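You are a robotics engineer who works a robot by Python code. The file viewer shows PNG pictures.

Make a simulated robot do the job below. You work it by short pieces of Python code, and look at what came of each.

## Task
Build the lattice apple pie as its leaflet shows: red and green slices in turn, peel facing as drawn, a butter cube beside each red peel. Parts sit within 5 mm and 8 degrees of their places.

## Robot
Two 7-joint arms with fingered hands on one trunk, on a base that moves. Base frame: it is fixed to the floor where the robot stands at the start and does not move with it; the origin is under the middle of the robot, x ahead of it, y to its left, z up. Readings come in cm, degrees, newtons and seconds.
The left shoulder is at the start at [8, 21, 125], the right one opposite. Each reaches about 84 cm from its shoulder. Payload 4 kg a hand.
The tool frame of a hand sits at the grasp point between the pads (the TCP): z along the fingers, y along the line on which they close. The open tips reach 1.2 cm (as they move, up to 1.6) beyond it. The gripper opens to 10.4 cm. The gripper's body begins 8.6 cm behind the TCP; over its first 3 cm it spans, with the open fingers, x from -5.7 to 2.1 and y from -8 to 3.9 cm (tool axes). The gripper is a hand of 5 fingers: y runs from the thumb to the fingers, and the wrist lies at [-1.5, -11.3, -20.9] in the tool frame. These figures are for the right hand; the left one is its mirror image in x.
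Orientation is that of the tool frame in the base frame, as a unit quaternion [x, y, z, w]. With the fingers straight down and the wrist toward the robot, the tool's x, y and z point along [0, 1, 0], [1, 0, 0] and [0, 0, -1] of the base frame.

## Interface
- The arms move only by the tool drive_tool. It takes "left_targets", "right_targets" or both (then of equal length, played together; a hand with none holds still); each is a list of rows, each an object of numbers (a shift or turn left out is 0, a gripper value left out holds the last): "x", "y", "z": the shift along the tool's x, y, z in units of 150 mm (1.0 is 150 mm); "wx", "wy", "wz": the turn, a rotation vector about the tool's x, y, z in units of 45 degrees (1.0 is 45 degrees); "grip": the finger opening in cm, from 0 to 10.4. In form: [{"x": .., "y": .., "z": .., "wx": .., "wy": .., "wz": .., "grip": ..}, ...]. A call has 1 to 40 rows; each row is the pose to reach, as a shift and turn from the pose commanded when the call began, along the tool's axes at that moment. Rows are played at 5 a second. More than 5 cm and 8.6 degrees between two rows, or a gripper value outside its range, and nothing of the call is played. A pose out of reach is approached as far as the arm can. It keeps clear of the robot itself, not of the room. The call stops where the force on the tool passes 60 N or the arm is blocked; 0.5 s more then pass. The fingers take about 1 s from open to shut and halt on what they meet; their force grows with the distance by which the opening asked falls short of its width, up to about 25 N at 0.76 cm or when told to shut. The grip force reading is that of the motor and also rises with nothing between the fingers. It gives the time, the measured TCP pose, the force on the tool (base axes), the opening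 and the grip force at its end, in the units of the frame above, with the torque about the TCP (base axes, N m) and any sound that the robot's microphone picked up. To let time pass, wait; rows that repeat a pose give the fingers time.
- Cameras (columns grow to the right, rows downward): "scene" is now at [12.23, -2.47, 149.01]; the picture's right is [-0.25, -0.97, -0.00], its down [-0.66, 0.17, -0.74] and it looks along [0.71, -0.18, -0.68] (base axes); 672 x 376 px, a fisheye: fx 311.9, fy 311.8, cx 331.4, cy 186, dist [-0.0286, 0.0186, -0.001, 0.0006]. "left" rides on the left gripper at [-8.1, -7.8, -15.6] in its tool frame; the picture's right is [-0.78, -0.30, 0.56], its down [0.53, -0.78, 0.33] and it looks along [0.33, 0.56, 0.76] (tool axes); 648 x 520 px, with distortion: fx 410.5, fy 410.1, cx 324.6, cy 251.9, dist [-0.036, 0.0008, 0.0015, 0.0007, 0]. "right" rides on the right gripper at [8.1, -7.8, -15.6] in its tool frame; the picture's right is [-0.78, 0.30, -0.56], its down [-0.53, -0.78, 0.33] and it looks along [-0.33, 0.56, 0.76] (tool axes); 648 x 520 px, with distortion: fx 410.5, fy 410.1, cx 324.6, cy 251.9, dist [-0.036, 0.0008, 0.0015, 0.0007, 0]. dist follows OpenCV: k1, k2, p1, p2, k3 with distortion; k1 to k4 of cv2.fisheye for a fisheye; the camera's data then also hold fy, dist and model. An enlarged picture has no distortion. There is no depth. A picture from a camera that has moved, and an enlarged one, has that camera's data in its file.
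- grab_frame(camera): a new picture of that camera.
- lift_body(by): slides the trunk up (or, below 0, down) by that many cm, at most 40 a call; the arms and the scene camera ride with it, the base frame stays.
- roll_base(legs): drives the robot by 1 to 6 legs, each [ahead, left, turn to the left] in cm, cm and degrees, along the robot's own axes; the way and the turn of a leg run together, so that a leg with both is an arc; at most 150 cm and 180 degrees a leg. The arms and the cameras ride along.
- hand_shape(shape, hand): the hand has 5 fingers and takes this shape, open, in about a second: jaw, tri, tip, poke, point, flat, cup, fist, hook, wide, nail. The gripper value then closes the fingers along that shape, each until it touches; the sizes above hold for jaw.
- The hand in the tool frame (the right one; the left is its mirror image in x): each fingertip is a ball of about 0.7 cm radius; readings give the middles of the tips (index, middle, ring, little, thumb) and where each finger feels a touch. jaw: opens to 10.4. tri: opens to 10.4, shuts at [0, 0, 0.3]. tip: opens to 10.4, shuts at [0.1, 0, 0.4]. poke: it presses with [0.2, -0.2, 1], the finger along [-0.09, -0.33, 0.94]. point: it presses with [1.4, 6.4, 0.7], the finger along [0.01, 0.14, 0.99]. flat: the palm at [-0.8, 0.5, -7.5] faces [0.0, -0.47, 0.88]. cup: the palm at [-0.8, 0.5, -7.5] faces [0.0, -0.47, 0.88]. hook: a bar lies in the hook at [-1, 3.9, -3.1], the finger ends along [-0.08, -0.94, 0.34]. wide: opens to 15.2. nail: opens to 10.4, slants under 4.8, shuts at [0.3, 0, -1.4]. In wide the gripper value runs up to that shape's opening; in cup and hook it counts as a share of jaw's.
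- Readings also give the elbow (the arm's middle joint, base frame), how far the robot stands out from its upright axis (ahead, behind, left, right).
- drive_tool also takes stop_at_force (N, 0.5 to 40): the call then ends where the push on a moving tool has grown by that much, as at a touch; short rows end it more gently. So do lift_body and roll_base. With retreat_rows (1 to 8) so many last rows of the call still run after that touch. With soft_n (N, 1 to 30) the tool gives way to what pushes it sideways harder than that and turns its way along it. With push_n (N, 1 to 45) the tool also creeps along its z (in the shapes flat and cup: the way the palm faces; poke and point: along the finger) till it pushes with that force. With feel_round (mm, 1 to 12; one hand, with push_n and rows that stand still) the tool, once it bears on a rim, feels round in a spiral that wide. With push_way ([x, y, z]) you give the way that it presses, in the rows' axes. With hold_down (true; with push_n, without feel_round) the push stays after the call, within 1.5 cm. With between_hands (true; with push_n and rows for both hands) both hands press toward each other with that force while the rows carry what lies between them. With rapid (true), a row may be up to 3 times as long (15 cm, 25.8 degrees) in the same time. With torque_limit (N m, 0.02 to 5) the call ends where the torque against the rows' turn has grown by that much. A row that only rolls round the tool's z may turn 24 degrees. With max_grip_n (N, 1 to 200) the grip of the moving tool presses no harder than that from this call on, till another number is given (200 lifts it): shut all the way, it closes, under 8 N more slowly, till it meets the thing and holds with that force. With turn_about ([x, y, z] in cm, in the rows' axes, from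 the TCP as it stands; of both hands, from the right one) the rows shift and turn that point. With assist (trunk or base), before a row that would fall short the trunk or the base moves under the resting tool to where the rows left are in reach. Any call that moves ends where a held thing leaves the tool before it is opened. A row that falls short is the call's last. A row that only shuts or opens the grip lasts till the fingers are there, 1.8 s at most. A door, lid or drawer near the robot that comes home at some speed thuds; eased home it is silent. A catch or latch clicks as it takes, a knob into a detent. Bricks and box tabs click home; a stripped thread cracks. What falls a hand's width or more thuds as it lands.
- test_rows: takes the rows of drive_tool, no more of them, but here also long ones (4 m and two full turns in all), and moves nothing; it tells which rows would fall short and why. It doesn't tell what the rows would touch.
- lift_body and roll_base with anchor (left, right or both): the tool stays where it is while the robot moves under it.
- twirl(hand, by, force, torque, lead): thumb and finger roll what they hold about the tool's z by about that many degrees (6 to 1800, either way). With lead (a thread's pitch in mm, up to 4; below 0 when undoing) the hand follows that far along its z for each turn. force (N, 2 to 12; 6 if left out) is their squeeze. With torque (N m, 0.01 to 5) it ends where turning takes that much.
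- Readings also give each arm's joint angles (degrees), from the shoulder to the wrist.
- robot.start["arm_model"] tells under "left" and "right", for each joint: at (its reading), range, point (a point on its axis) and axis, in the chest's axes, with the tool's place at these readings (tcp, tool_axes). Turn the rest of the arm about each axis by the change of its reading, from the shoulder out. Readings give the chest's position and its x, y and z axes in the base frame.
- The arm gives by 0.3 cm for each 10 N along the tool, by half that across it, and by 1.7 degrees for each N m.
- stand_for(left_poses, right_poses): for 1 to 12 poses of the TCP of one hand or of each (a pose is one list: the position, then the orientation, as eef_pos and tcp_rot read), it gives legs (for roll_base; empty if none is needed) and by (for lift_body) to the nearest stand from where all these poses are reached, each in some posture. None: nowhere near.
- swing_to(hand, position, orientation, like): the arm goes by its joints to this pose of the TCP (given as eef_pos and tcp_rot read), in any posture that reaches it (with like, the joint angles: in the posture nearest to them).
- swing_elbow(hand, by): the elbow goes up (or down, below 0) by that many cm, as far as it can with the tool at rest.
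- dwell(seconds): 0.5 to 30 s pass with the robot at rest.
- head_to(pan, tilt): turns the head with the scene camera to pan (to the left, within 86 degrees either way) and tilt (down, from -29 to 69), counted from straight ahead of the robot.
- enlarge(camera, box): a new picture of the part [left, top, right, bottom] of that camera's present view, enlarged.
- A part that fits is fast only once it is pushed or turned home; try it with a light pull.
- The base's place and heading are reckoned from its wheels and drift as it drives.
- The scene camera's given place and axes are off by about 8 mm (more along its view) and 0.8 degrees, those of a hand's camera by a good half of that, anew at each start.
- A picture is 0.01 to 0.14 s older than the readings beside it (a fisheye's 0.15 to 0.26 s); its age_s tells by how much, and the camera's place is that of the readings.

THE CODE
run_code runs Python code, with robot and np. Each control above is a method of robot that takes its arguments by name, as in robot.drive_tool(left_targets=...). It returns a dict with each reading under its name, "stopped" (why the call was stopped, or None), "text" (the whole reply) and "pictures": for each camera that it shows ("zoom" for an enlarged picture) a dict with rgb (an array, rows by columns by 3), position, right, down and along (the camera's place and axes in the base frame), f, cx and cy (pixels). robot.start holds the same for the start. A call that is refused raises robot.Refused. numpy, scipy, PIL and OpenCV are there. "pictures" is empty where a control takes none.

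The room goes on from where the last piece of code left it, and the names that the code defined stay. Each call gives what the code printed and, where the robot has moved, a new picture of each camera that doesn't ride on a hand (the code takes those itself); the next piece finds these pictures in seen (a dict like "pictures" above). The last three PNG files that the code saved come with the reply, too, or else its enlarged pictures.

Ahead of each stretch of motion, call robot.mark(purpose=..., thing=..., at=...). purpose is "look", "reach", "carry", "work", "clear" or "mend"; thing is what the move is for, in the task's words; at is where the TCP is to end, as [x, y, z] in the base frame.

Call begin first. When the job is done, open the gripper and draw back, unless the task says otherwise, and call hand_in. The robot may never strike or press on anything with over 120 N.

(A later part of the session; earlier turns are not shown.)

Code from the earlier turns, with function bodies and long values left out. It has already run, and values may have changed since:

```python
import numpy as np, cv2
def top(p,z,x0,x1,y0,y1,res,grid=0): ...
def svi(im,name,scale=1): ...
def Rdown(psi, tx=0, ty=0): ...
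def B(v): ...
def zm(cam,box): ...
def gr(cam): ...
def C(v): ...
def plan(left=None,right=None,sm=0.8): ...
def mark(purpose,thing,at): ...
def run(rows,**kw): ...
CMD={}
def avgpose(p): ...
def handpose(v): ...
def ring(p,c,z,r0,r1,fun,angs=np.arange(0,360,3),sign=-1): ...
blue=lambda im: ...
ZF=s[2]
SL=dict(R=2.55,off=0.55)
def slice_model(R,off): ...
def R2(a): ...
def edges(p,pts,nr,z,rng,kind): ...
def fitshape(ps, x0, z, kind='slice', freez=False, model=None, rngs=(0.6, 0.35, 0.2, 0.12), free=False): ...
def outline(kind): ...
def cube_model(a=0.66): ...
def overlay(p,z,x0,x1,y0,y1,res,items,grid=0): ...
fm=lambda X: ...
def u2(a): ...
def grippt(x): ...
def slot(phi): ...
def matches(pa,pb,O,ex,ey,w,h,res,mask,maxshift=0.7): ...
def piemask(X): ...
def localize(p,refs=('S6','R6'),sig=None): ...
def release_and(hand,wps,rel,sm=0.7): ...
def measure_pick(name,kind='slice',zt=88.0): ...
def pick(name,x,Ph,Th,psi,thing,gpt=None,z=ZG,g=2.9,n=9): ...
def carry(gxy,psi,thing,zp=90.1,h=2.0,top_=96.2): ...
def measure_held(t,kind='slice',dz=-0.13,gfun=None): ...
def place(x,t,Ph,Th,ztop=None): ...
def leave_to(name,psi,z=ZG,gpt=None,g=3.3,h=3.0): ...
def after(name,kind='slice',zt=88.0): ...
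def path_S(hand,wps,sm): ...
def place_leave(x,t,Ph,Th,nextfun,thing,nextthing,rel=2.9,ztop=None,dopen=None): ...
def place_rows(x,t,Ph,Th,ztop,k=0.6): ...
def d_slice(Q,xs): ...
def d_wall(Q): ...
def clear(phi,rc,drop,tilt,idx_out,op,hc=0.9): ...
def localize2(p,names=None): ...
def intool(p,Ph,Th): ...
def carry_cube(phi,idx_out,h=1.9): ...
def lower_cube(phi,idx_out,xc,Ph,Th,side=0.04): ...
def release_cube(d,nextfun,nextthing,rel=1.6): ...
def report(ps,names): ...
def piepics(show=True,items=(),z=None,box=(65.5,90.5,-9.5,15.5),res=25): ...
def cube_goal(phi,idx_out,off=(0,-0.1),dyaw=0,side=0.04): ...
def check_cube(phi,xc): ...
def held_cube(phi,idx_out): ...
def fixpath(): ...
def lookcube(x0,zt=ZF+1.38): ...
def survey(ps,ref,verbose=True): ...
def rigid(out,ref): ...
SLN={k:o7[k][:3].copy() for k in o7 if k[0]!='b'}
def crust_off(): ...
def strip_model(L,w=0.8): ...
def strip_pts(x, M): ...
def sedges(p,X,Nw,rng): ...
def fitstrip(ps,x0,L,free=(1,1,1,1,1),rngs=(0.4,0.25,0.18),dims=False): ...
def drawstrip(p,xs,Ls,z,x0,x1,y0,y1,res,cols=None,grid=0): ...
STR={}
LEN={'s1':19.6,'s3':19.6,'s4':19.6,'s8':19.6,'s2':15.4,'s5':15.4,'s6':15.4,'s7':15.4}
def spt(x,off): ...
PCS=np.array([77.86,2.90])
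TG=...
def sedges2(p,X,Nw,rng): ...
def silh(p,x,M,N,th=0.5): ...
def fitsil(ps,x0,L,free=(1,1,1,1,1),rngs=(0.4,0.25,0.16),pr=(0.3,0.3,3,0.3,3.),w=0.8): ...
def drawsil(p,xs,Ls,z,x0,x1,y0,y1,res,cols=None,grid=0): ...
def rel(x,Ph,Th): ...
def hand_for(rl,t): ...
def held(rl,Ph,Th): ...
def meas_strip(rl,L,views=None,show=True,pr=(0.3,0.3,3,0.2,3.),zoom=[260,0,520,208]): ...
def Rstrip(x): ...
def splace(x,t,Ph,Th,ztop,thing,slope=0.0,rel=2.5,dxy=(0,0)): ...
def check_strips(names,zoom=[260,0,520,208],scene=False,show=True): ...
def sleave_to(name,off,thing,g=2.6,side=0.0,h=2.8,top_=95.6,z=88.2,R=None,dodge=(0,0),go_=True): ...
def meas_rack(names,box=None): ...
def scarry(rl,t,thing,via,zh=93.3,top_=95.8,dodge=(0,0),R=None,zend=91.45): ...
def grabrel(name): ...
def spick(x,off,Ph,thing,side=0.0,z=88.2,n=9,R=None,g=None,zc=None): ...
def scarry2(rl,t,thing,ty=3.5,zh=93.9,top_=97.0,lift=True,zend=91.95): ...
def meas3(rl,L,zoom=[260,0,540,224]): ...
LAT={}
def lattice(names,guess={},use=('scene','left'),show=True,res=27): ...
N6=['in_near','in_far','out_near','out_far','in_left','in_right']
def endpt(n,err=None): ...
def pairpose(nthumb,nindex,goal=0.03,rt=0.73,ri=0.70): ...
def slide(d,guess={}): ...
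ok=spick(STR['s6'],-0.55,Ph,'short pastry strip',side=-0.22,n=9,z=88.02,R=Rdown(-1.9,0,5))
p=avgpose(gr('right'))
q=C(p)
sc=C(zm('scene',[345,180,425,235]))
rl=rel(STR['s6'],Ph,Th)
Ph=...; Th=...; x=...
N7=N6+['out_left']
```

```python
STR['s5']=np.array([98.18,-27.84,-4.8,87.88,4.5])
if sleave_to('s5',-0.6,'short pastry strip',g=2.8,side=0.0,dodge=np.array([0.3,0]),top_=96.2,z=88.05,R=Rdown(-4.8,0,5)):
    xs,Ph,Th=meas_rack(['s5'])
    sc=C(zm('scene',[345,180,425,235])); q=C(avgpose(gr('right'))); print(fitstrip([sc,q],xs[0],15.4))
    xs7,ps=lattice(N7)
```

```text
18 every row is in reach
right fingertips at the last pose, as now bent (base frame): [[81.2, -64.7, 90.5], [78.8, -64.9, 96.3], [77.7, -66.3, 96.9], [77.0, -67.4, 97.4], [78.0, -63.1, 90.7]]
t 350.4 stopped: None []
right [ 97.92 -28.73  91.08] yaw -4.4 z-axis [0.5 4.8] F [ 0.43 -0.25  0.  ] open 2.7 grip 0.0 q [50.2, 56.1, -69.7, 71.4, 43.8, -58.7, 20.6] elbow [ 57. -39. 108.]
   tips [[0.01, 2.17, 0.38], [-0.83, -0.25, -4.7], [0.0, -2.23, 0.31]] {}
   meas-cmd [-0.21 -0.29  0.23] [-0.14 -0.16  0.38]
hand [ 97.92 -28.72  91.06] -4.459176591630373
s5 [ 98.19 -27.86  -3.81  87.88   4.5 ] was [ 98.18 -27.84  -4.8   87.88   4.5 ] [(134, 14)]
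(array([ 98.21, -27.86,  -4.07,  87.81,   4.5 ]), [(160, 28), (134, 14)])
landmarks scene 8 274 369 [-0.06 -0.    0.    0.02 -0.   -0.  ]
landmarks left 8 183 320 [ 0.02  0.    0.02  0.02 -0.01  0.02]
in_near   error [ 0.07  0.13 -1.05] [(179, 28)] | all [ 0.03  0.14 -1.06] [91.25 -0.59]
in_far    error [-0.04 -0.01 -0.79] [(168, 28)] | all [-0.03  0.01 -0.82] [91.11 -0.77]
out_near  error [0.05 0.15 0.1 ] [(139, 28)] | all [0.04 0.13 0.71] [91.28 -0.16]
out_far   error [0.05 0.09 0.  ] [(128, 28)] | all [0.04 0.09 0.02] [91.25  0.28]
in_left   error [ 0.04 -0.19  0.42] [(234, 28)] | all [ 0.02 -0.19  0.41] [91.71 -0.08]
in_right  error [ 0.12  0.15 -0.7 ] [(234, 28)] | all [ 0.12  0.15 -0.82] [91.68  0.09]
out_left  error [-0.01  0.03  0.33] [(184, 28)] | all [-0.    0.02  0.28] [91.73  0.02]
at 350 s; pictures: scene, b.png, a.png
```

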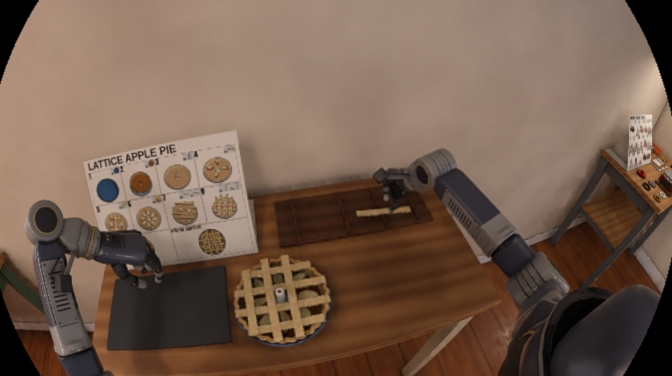

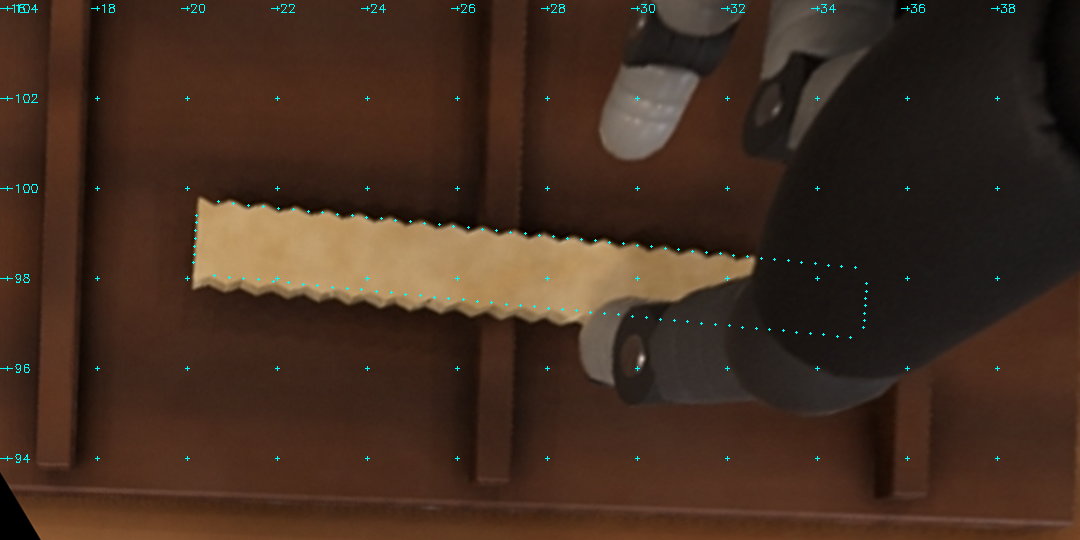

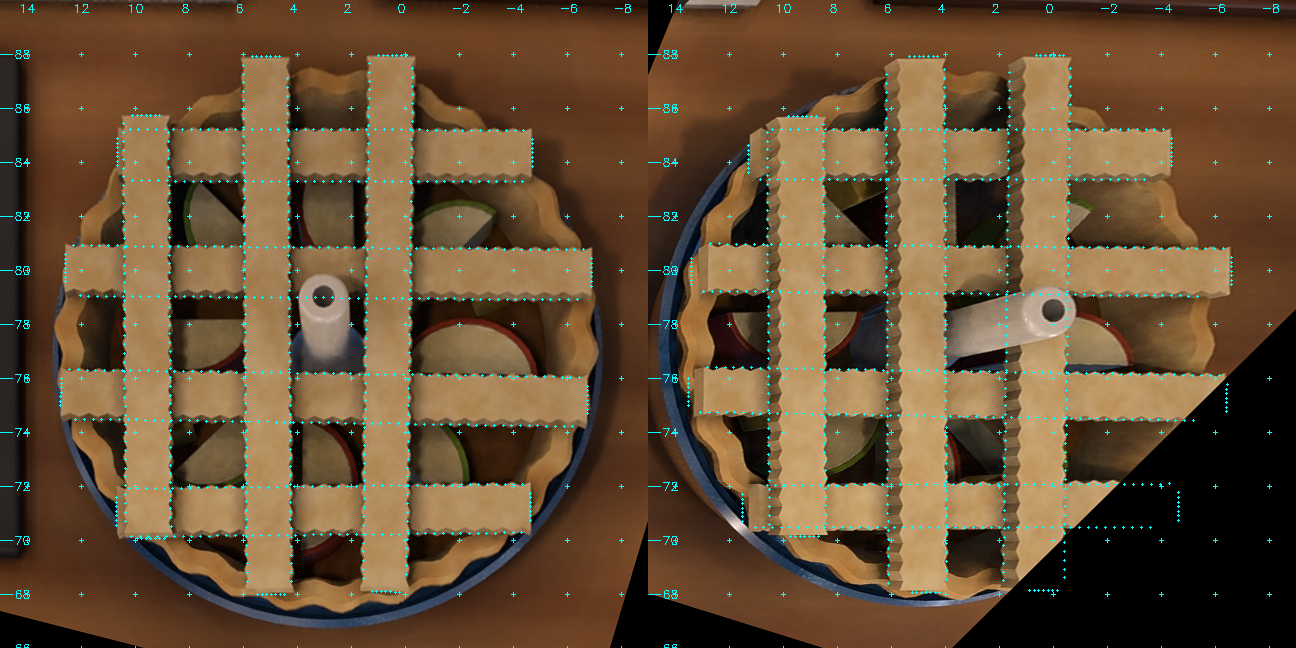

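```python
STR['s5']=np.array([98.2,-27.86,-3.9,87.86,4.5])
ok=spick(STR['s5'],-0.68,Ph,'short pastry strip',side=0.0,n=9,z=88.02,R=Rdown(-4.2,0,5))
p=avgpose(gr('right')); q=C(p); Ph,Th=handpose(p); print(Ph); sc=C(zm('scene',[345,180,425,235]))
xg,info=fitstrip([sc,q],STR['s5'],15.4,rngs=(0.6,0.4,0.25,0.18)); print(xg,info)
rl=rel(xg,Ph,Th); print(rl)
svi(p['rgb'],'a.png',1.3); svi(np.vstack([drawstrip(a,[xg],[15.4],87.9,94,102,-40,-16,40,grid=2) for a in (q,sc)]),'b.png')
```

```text
t 353.2 stopped: None []
right [ 98.16 -28.35  88.  ] yaw -4.4 z-axis [0.5 4.8] F [-0.16 -0.39  0.8 ] open 1.42 grip 9.2 q [49.0, 53.5, -70.2, 67.9, 42.0, -54.8, 19.7] elbow [ 57. -38. 107.]
   tips [[-0.02, 1.43, 0.44], [-0.84, -0.27, -5.3], [-0.02, -1.42, 0.31]] {'right_touch': [[-0.02, 1.03, 0.41], None, None, None, [-0.02, -0.9, 0.26]]}
   meas-cmd [ 0.01  0.19 -0.02] [-0.14 -0.16 -0.22]
PICK OK
[ 98.14 -28.35  87.97]
[ 98.2  -27.82  -2.34  88.08   4.88] [(151, 28), (121, 14)]
[0.01 0.53 2.11 0.11 4.88]
at 353 s; pictures: scene, a.png, b.png
```

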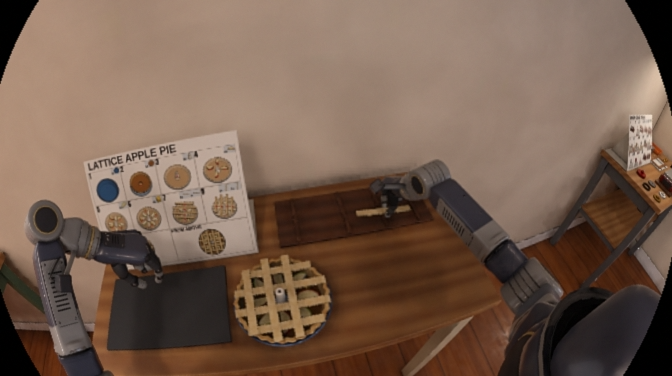

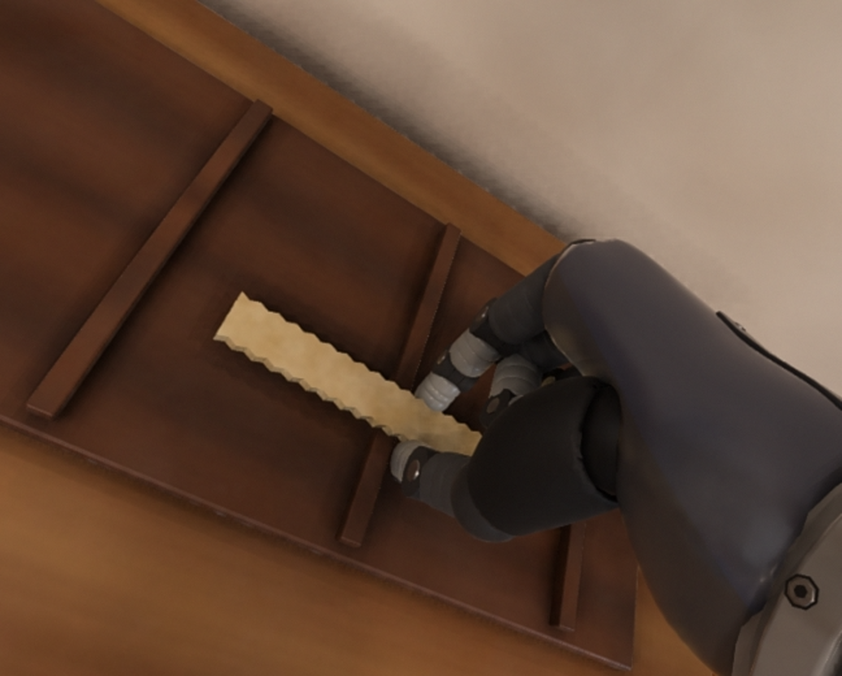

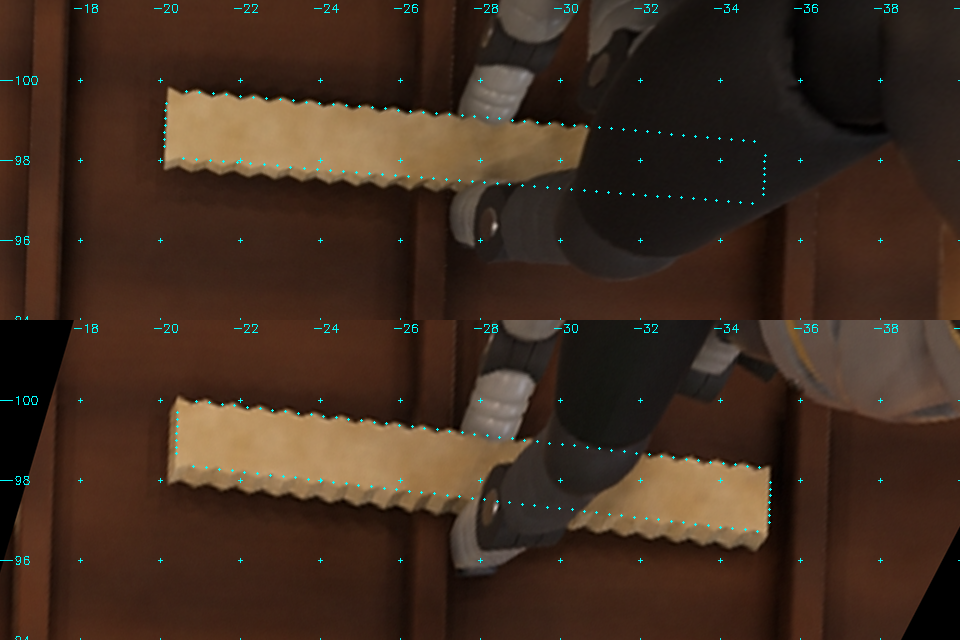

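```python
rl[4]=0; rl[3]=0.0
if ok and scarry2(rl,TG['out_right']+[-0.05,-0.15,0],'short pastry strip',ty=0.0,zh=93.8,lift=True,top_=95.6):
    x,Ph,Th=meas3(rl,15.4,zoom=[260,0,540,224])
```

```text
22 every row is in reach
right fingertips at the last pose, as now bent (base frame): [[71.6, -32.2, 93.2], [71.6, -34.1, 98.9], [73.0, -35.2, 99.7], [74.0, -35.7, 100.3], [70.4, -34.8, 93.3]]
t 357.9 stopped: None []
right [78.3  -3.7  93.73] yaw 87.9 z-axis [0. 0.] F [-0.24 -0.21  0.1 ] open 1.42 grip 9.0 q [42.8, 56.0, -80.4, 95.1, 81.1, -73.1, -43.3] elbow [ 60. -37. 108.]
   tips [[-0.02, 1.43, 0.44], [-0.79, -0.15, -5.93], [-0.02, -1.42, 0.31]] {'right_touch': [[0.0, 0.88, 0.41], None, None, None, [-0.01, -0.82, 0.35]]}
   meas-cmd [-0.05  0.22 -0.07] [0.   0.   0.02]
landmarks right 6 122 196 [ 0.2  -0.01 -0.01  0.   -0.05  0.  ]
landmarks left 8 184 318 [ 0.03  0.03  0.01  0.03 -0.02  0.03]
landmarks scene 7 240 324 [-0.07  0.01  0.02  0.01  0.   -0.02]
hand [78.4  -3.57 93.87] 87.77323300399509 expected [77.86 -3.54 89.89 93.87  0.  ]
right only (array([77.88, -3.51, 90.16, 93.87,  0.  ]), [(112, 14)])
all [77.89 -3.5  89.48 93.8  -0.22] [(111, 14), (92, 14), (132, 11)] rel [ 0.05  0.51  1.71 -0.06 -0.22]
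at 358 s; pictures: scene, a.png
```

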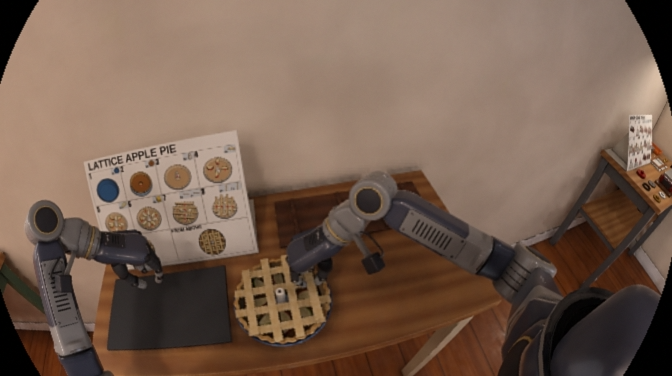

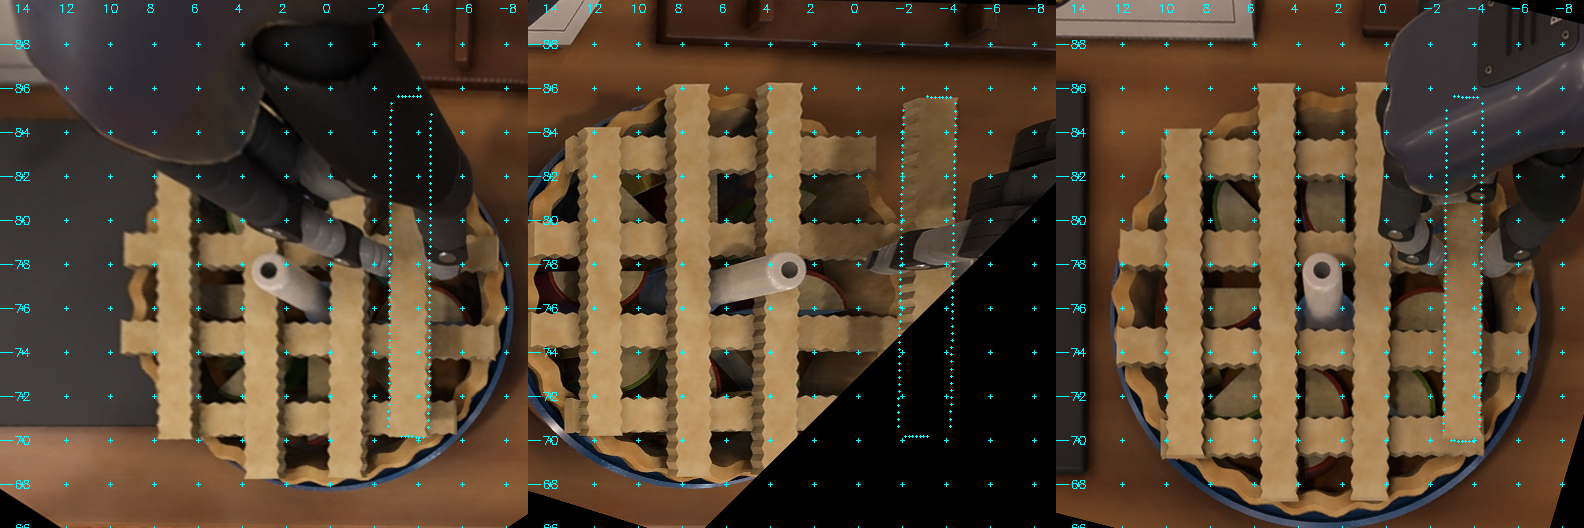

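```python
splace(x,TG['out_right']+[0.0,0.07,0.3],Ph,Th,91.88,'short pastry strip',slope=0.0,rel=2.3)
N8=N7+['out_right']; xs8,ps=lattice(N8,use=('scene','left','right'),res=22)
```

```text
hand to [78.37 -3.72 91.94]
t 360.9 stopped: None []
right [78.41 -3.88 91.67] yaw 88.7 z-axis [-0.1 -0.1] F [-0.3  0.2 -0.2] open 2.32 grip 0.0 q [43.3, 54.6, -82.5, 93.0, 80.9, -71.5, -46.8] elbow [ 60. -37. 108.]
   tips [[-0.02, 1.74, 0.36], [-0.97, -0.42, -4.69], [0.02, -1.89, 0.35]] {}
   meas-cmd [ 0.04 -0.16 -0.27] [-0.13 -0.13  0.01]
landmarks scene 8 229 326 [-0.07  0.02  0.    0.02 -0.01 -0.05]
landmarks left 8 170 307 [ 0.03 -0.01  0.05  0.04 -0.03 -0.01]
landmarks right 5 121 199 [ 0.1  -0.11 -0.02  0.   -0.02 -0.03]
in_near   error [ 0.07  0.13 -1.05] [(160, 28)] | all [-0.01  0.15 -1.16] [91.38 -0.81]
in_far    error [-0.03  0.03 -0.64] [(114, 14)] | all [0.07 0.08 0.4 ] [90.97  1.09]
out_near  error [ 0.04  0.18 -0.02] [(129, 28)] | all [-0.01  0.21  0.42] [91.44 -0.64]
out_far   error [0.07 0.09 0.22] [(77, 14)] | all [-0.03  0.09 -0.34] [91.36 -0.58]
in_left   error [ 0.04 -0.19  0.4 ] [(234, 28)] | all [ 0.04 -0.19  0.37] [91.7  -0.07]
in_right  error [ 0.11  0.19 -0.44] [(198, 28)] | all [ 0.1   0.17 -0.58] [91.7  -0.09]
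out_left  error [-0.01  0.03  0.31] [(184, 28)] | all [0.02 0.02 0.28] [91.71  0.02]
out_right error [0.03 0.1  0.62] [(125, 14)] | all [0.04 0.11 0.64] [91.67 -0.03]
at 361 s; pictures: scene, a.png
```

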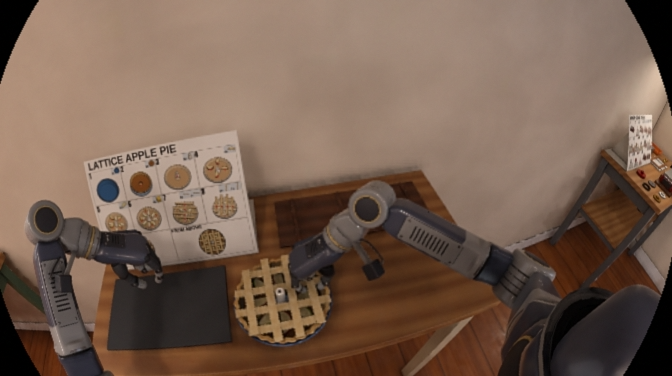

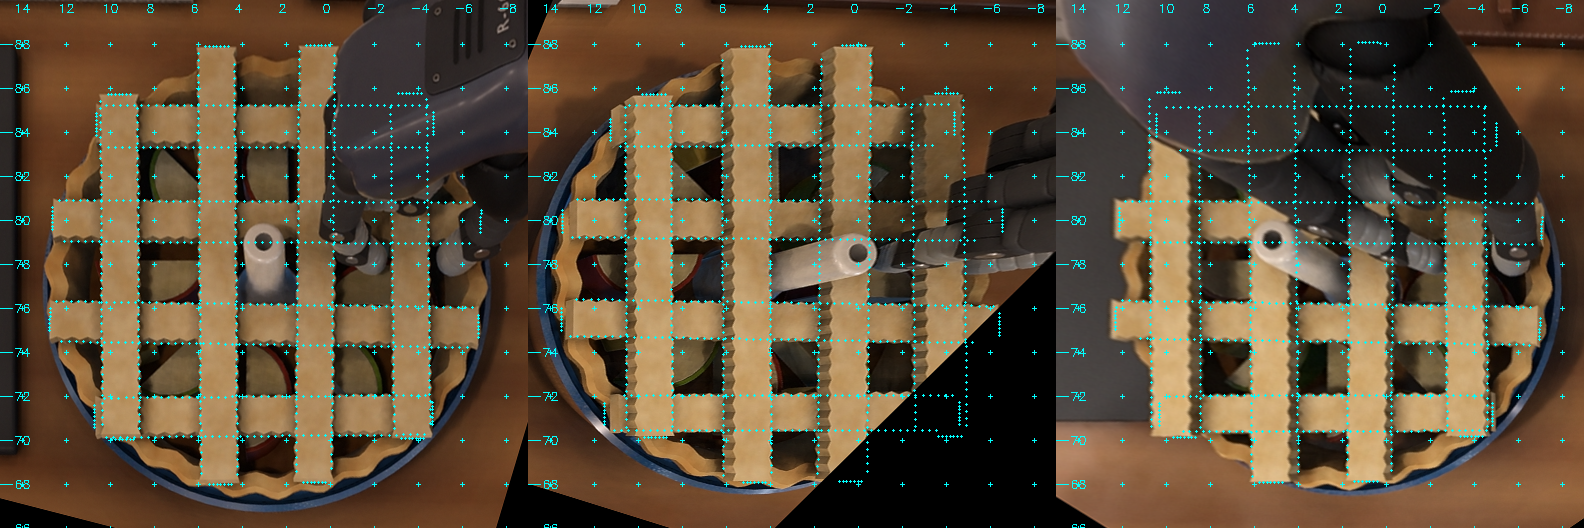

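```python
P0=CMD['right'][0].copy(); end=np.array([76.0,-24.0,103.0])
wp=[dict(p=P0+[0,0,2.2],v=1.3),dict(p=P0+[-0.2,-2.0,5.5],v=2.5),dict(p=end,R=Rdown(60),g=9.0,v=3.2)]
rows=plan(right=wp,left=[dict(t=4),dict(g=9.0,t=6)],sm=0.7); tr=robot.test_rows(**rows)['text']; print(len(rows['right_targets']),tr[:200])
if tr.startswith('every'):
    mark('clear','lattice apple pie',end); run(rows)
    xs8,ps=lattice(N8)
    print('dish',ring(ps[0],[77.85,2.9],89.6,10.15,11.0,blue,np.arange(100,290,2)))
    svi(zm('scene',[225,235,345,355])['rgb'],'b.png',1.5)
```

```text
13 every row is in reach
left fingertips at the last pose, as now bent (base frame): [[84.3, -6.5, 100.5], [85.5, -4.4, 105.6], [87.2, -4.3, 106.4], [88.3, -4.3, 107.1], [84.9, -2.9, 100.6]]
right finger
t 364.1 stopped: None []
left [ 79.96  27.92 100.72] yaw -75.0 z-axis [0.4 0. ] F [-0.69  0.36  0.7 ] open 9.28 grip 0.0 q [46.4, 42.2, -29.5, 92.8, 66.3, -115.3, -59.7] elbow [ 56.  38. 102.]
   tips [[0.02, 5.18, 0.42], [0.96, -0.39, -4.68], [0.08, -5.24, 0.29]] {}
right [ 75.92 -24.3  102.74] yaw 60.0 z-axis [ 0.2 -0. ] F [-0.32 -0.02  0.  ] open 9.05 grip 0.1 q [78.7, 61.4, -70.2, 107.4, 89.7, -86.1, -37.6] elbow [ 46. -45. 110.]
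   tips [[0.05, 5.23, 0.37], [-0.97, -0.42, -4.69], [0.05, -5.25, 0.28]] {}
   meas-cmd [-0.04 -0.08 -0.28] [ 0.   -0.36  0.05]
   meas-cmd [-0.08 -0.3  -0.26] [-0.01 -0.23  0.04]
landmarks scene 8 256 348 [-0.06  0.02  0.03  0.02 -0.01 -0.04]
landmarks left 8 180 317 [ 0.01 -0.02  0.03  0.03 -0.03  0.01]
in_near   error [ 0.07  0.14 -1.05] [(160, 28)] | all [ 0.03  0.16 -1.2 ] [91.24 -0.97]
in_far    error [-0.05 -0.01 -0.81] [(151, 28)] | all [-0.03  0.01 -0.79] [91.1  -0.74]
out_near  error [ 0.04  0.18 -0.11] [(130, 28)] | all [0.04 0.16 0.62] [91.26 -0.09]
out_far   error [ 0.04  0.09 -0.  ] [(110, 28)] | all [-0.04  0.1  -0.5 ] [91.37 -0.56]
in_left   error [ 0.03 -0.19  0.39] [(234, 28)] | all [ 0.01 -0.19  0.4 ] [91.71 -0.12]
in_right  error [ 0.11  0.16 -0.74] [(234, 28)] | all [ 0.12  0.15 -0.87] [91.68  0.12]
out_left  error [-0.01  0.03  0.31] [(184, 28)] | all [-0.    0.02  0.25] [91.73  0.05]
out_right error [0.03 0.09 0.58] [(184, 28)] | all [0.05 0.09 0.52] [91.66  0.03]
dish (array([77.88,  2.96]), np.float64(10.526), np.int64(90), np.float64(0.01))
at 364 s; pictures: scene, a.png, b.png
```

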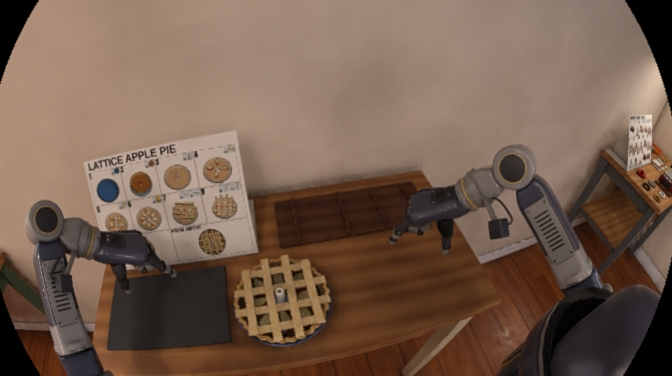

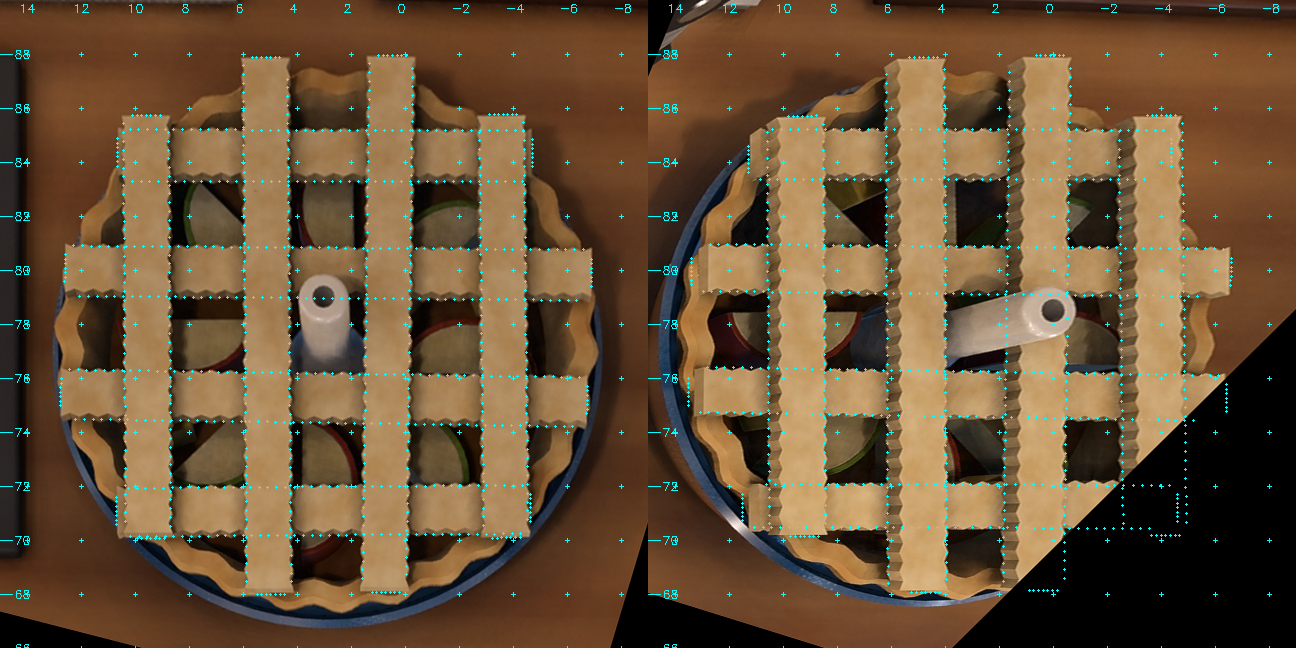

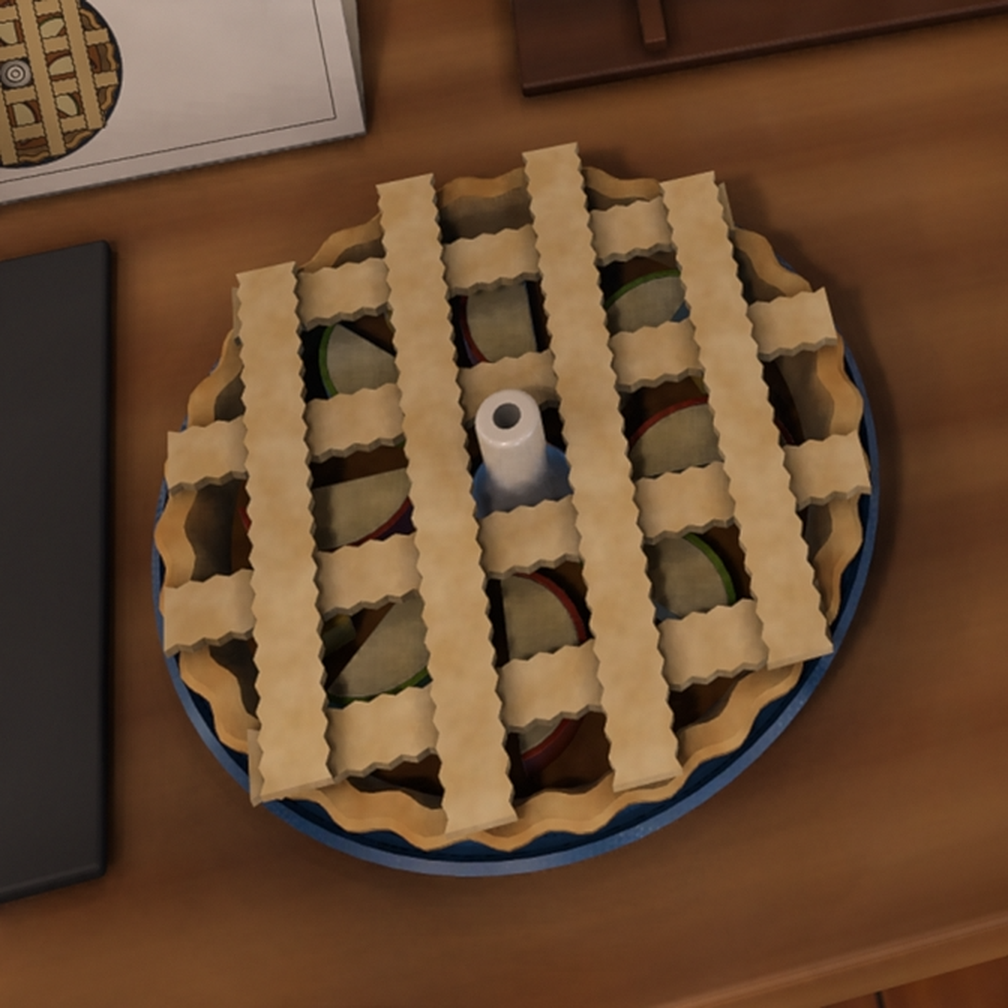

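```python
for k in SLN:
    x_,info=fitshape(ps,SLN[k],ZF+1.2,rngs=(0.25,0.15,0.1)); print('%-10s'%k,x_[:3]-SLN[k],info)
a=top(ps[0],93.58,75.5,80.5,0.5,5.5,100,grid=1); b=top(ps[1],93.58,75.5,80.5,0.5,5.5,100,grid=1)
svi(np.hstack([a,b]),'a.png')
lf=zm('scene',[194,224,232,260]); svi(np.hstack([np.asarray(lf['rgb']),cv2.resize(top(ps[0],91.3,66,90,-9,15,30),np.asarray(lf['rgb']).shape[:2][::-1])]),'b.png')
for n in N8: print(n,(LAT[n][:2]-(np.array([77.88,2.96])-PCS)).round(2),round(LAT[n][2],1))
```

```text
red-90     [-0.03  0.06  3.28] (58, 180)
red90      [-0.01  0.02  0.45] (93, 180)
red0       [ 0.03 -0.01 -0.12] (84, 180)
red180     [ 0.02 -0.01  0.2 ] (74, 180)
green135   [-0.    0.02  0.49] (70, 180)
green45    [0.03 0.02 0.17] (66, 180)
green-45   [ 0.02  0.01 -0.76] (75, 180)
green-135  [-0.09 -0.02 -4.46] (44, 180)
in_near [0.05 0.08] -1.0
in_far [-0.07 -0.07] -0.8
out_near [0.02 0.12] -0.1
out_far [0.02 0.03] -0.0
in_left [ 0.01 -0.25] 0.4
in_right [0.09 0.1 ] -0.7
out_left [-0.03 -0.03] 0.3
out_right [0.01 0.03] 0.6
at 364 s; pictures: a.png, b.png
```

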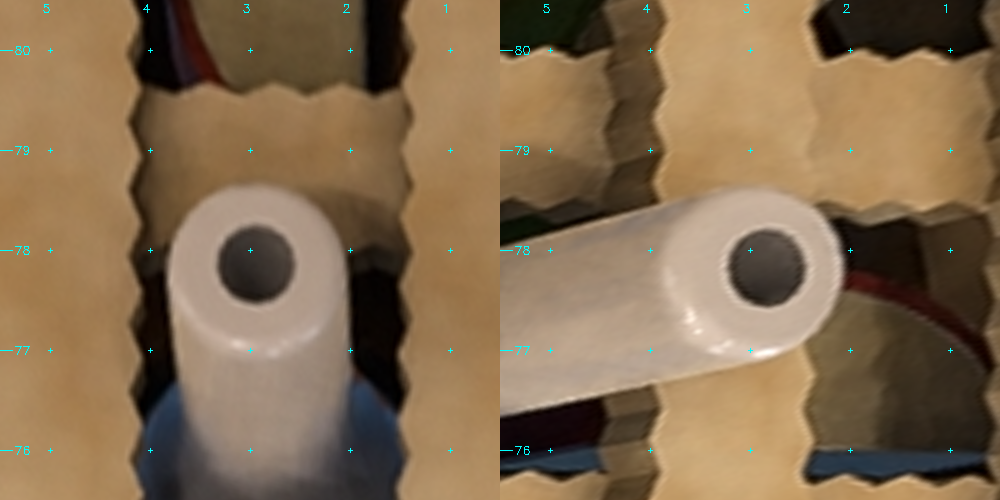

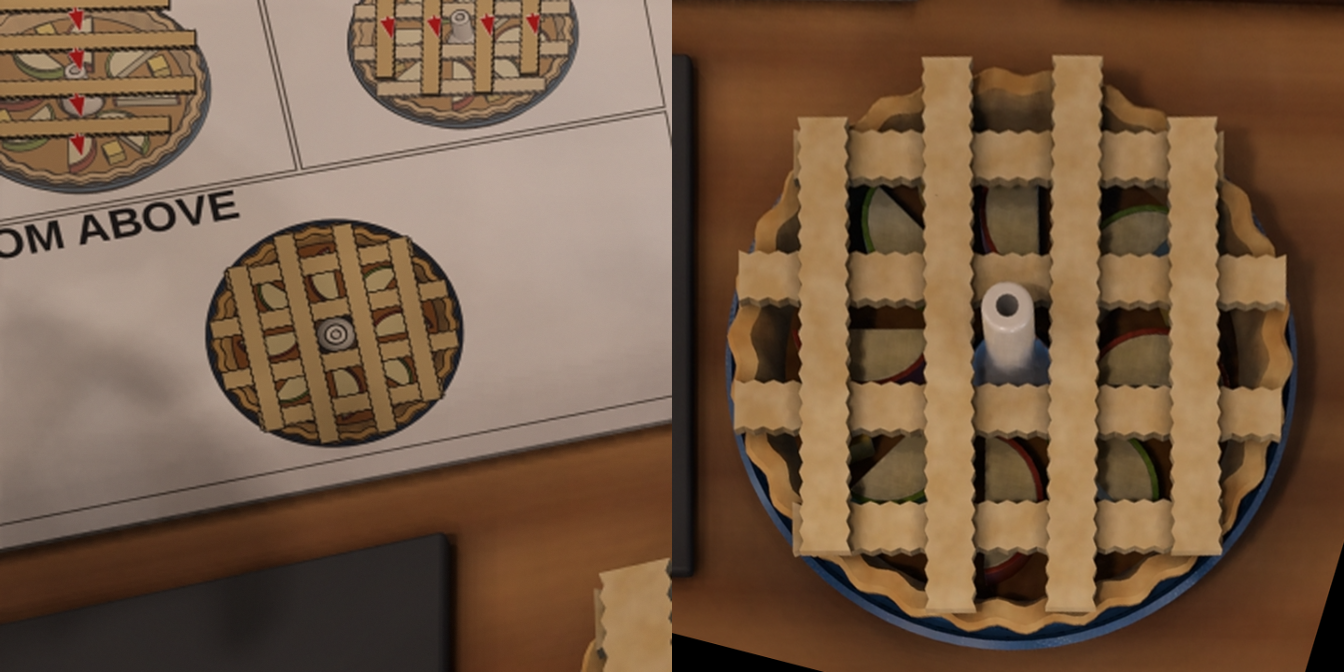

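```python
M,_=slice_model(**SL)
items=[(M[::2],SLN[k],(0,255,255)) for k in SLN]
rz=localize2(avgpose(gr('right'))); 
ims=[np.clip(overlay(a,ZF+1.2,69,81,-7,5,45,[]).astype(float)*1.5,0,255).astype(np.uint8) for a in (ps[0],ps[1],C(rz))]
for im in ims:
    for M_,x_,col in items:
        for q_ in M_@R2(x_[2]).T+x_[:2]: cv2.circle(im,(int(round((5-q_[1])*45)),int(round((81-q_[0])*45))),1,col,-1)
svi(np.hstack(ims),'a.png')
```

```text
landmarks right 8 116 283 [ 0.02 -0.07  0.07 -0.01 -0.02  0.01]
at 364 s; pictures: a.png
```

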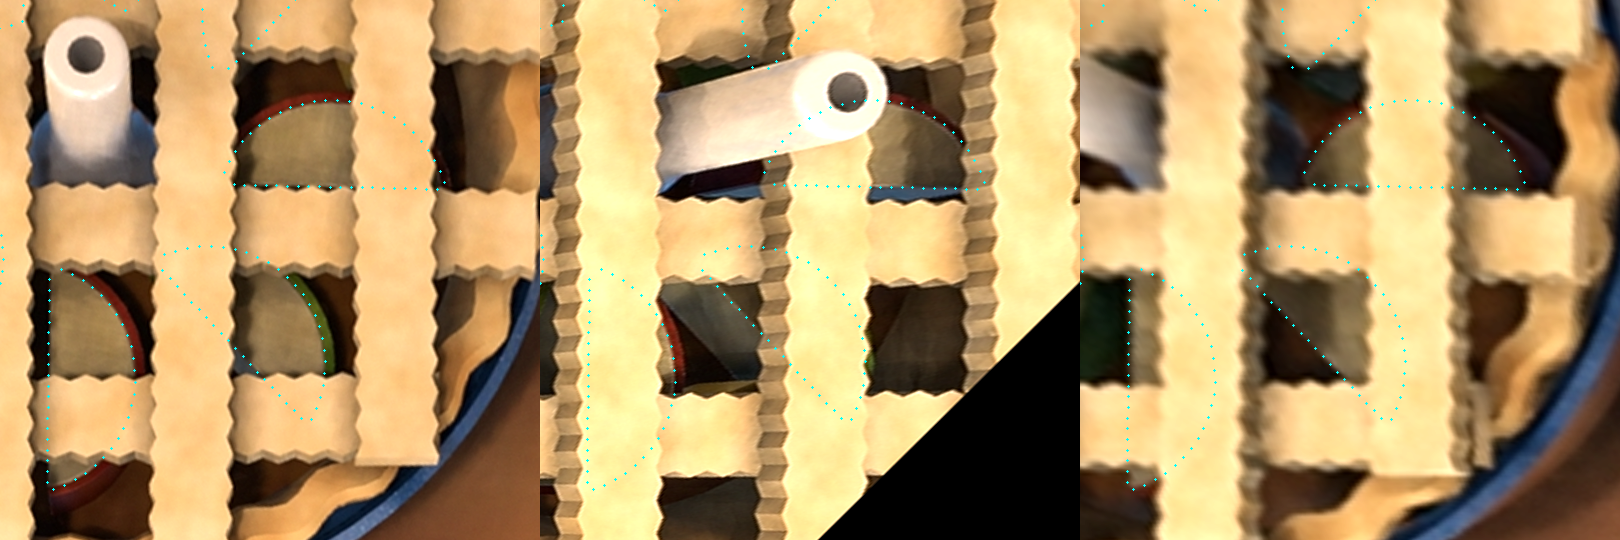

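Request:
hand_in()

```text
Handed in.
```

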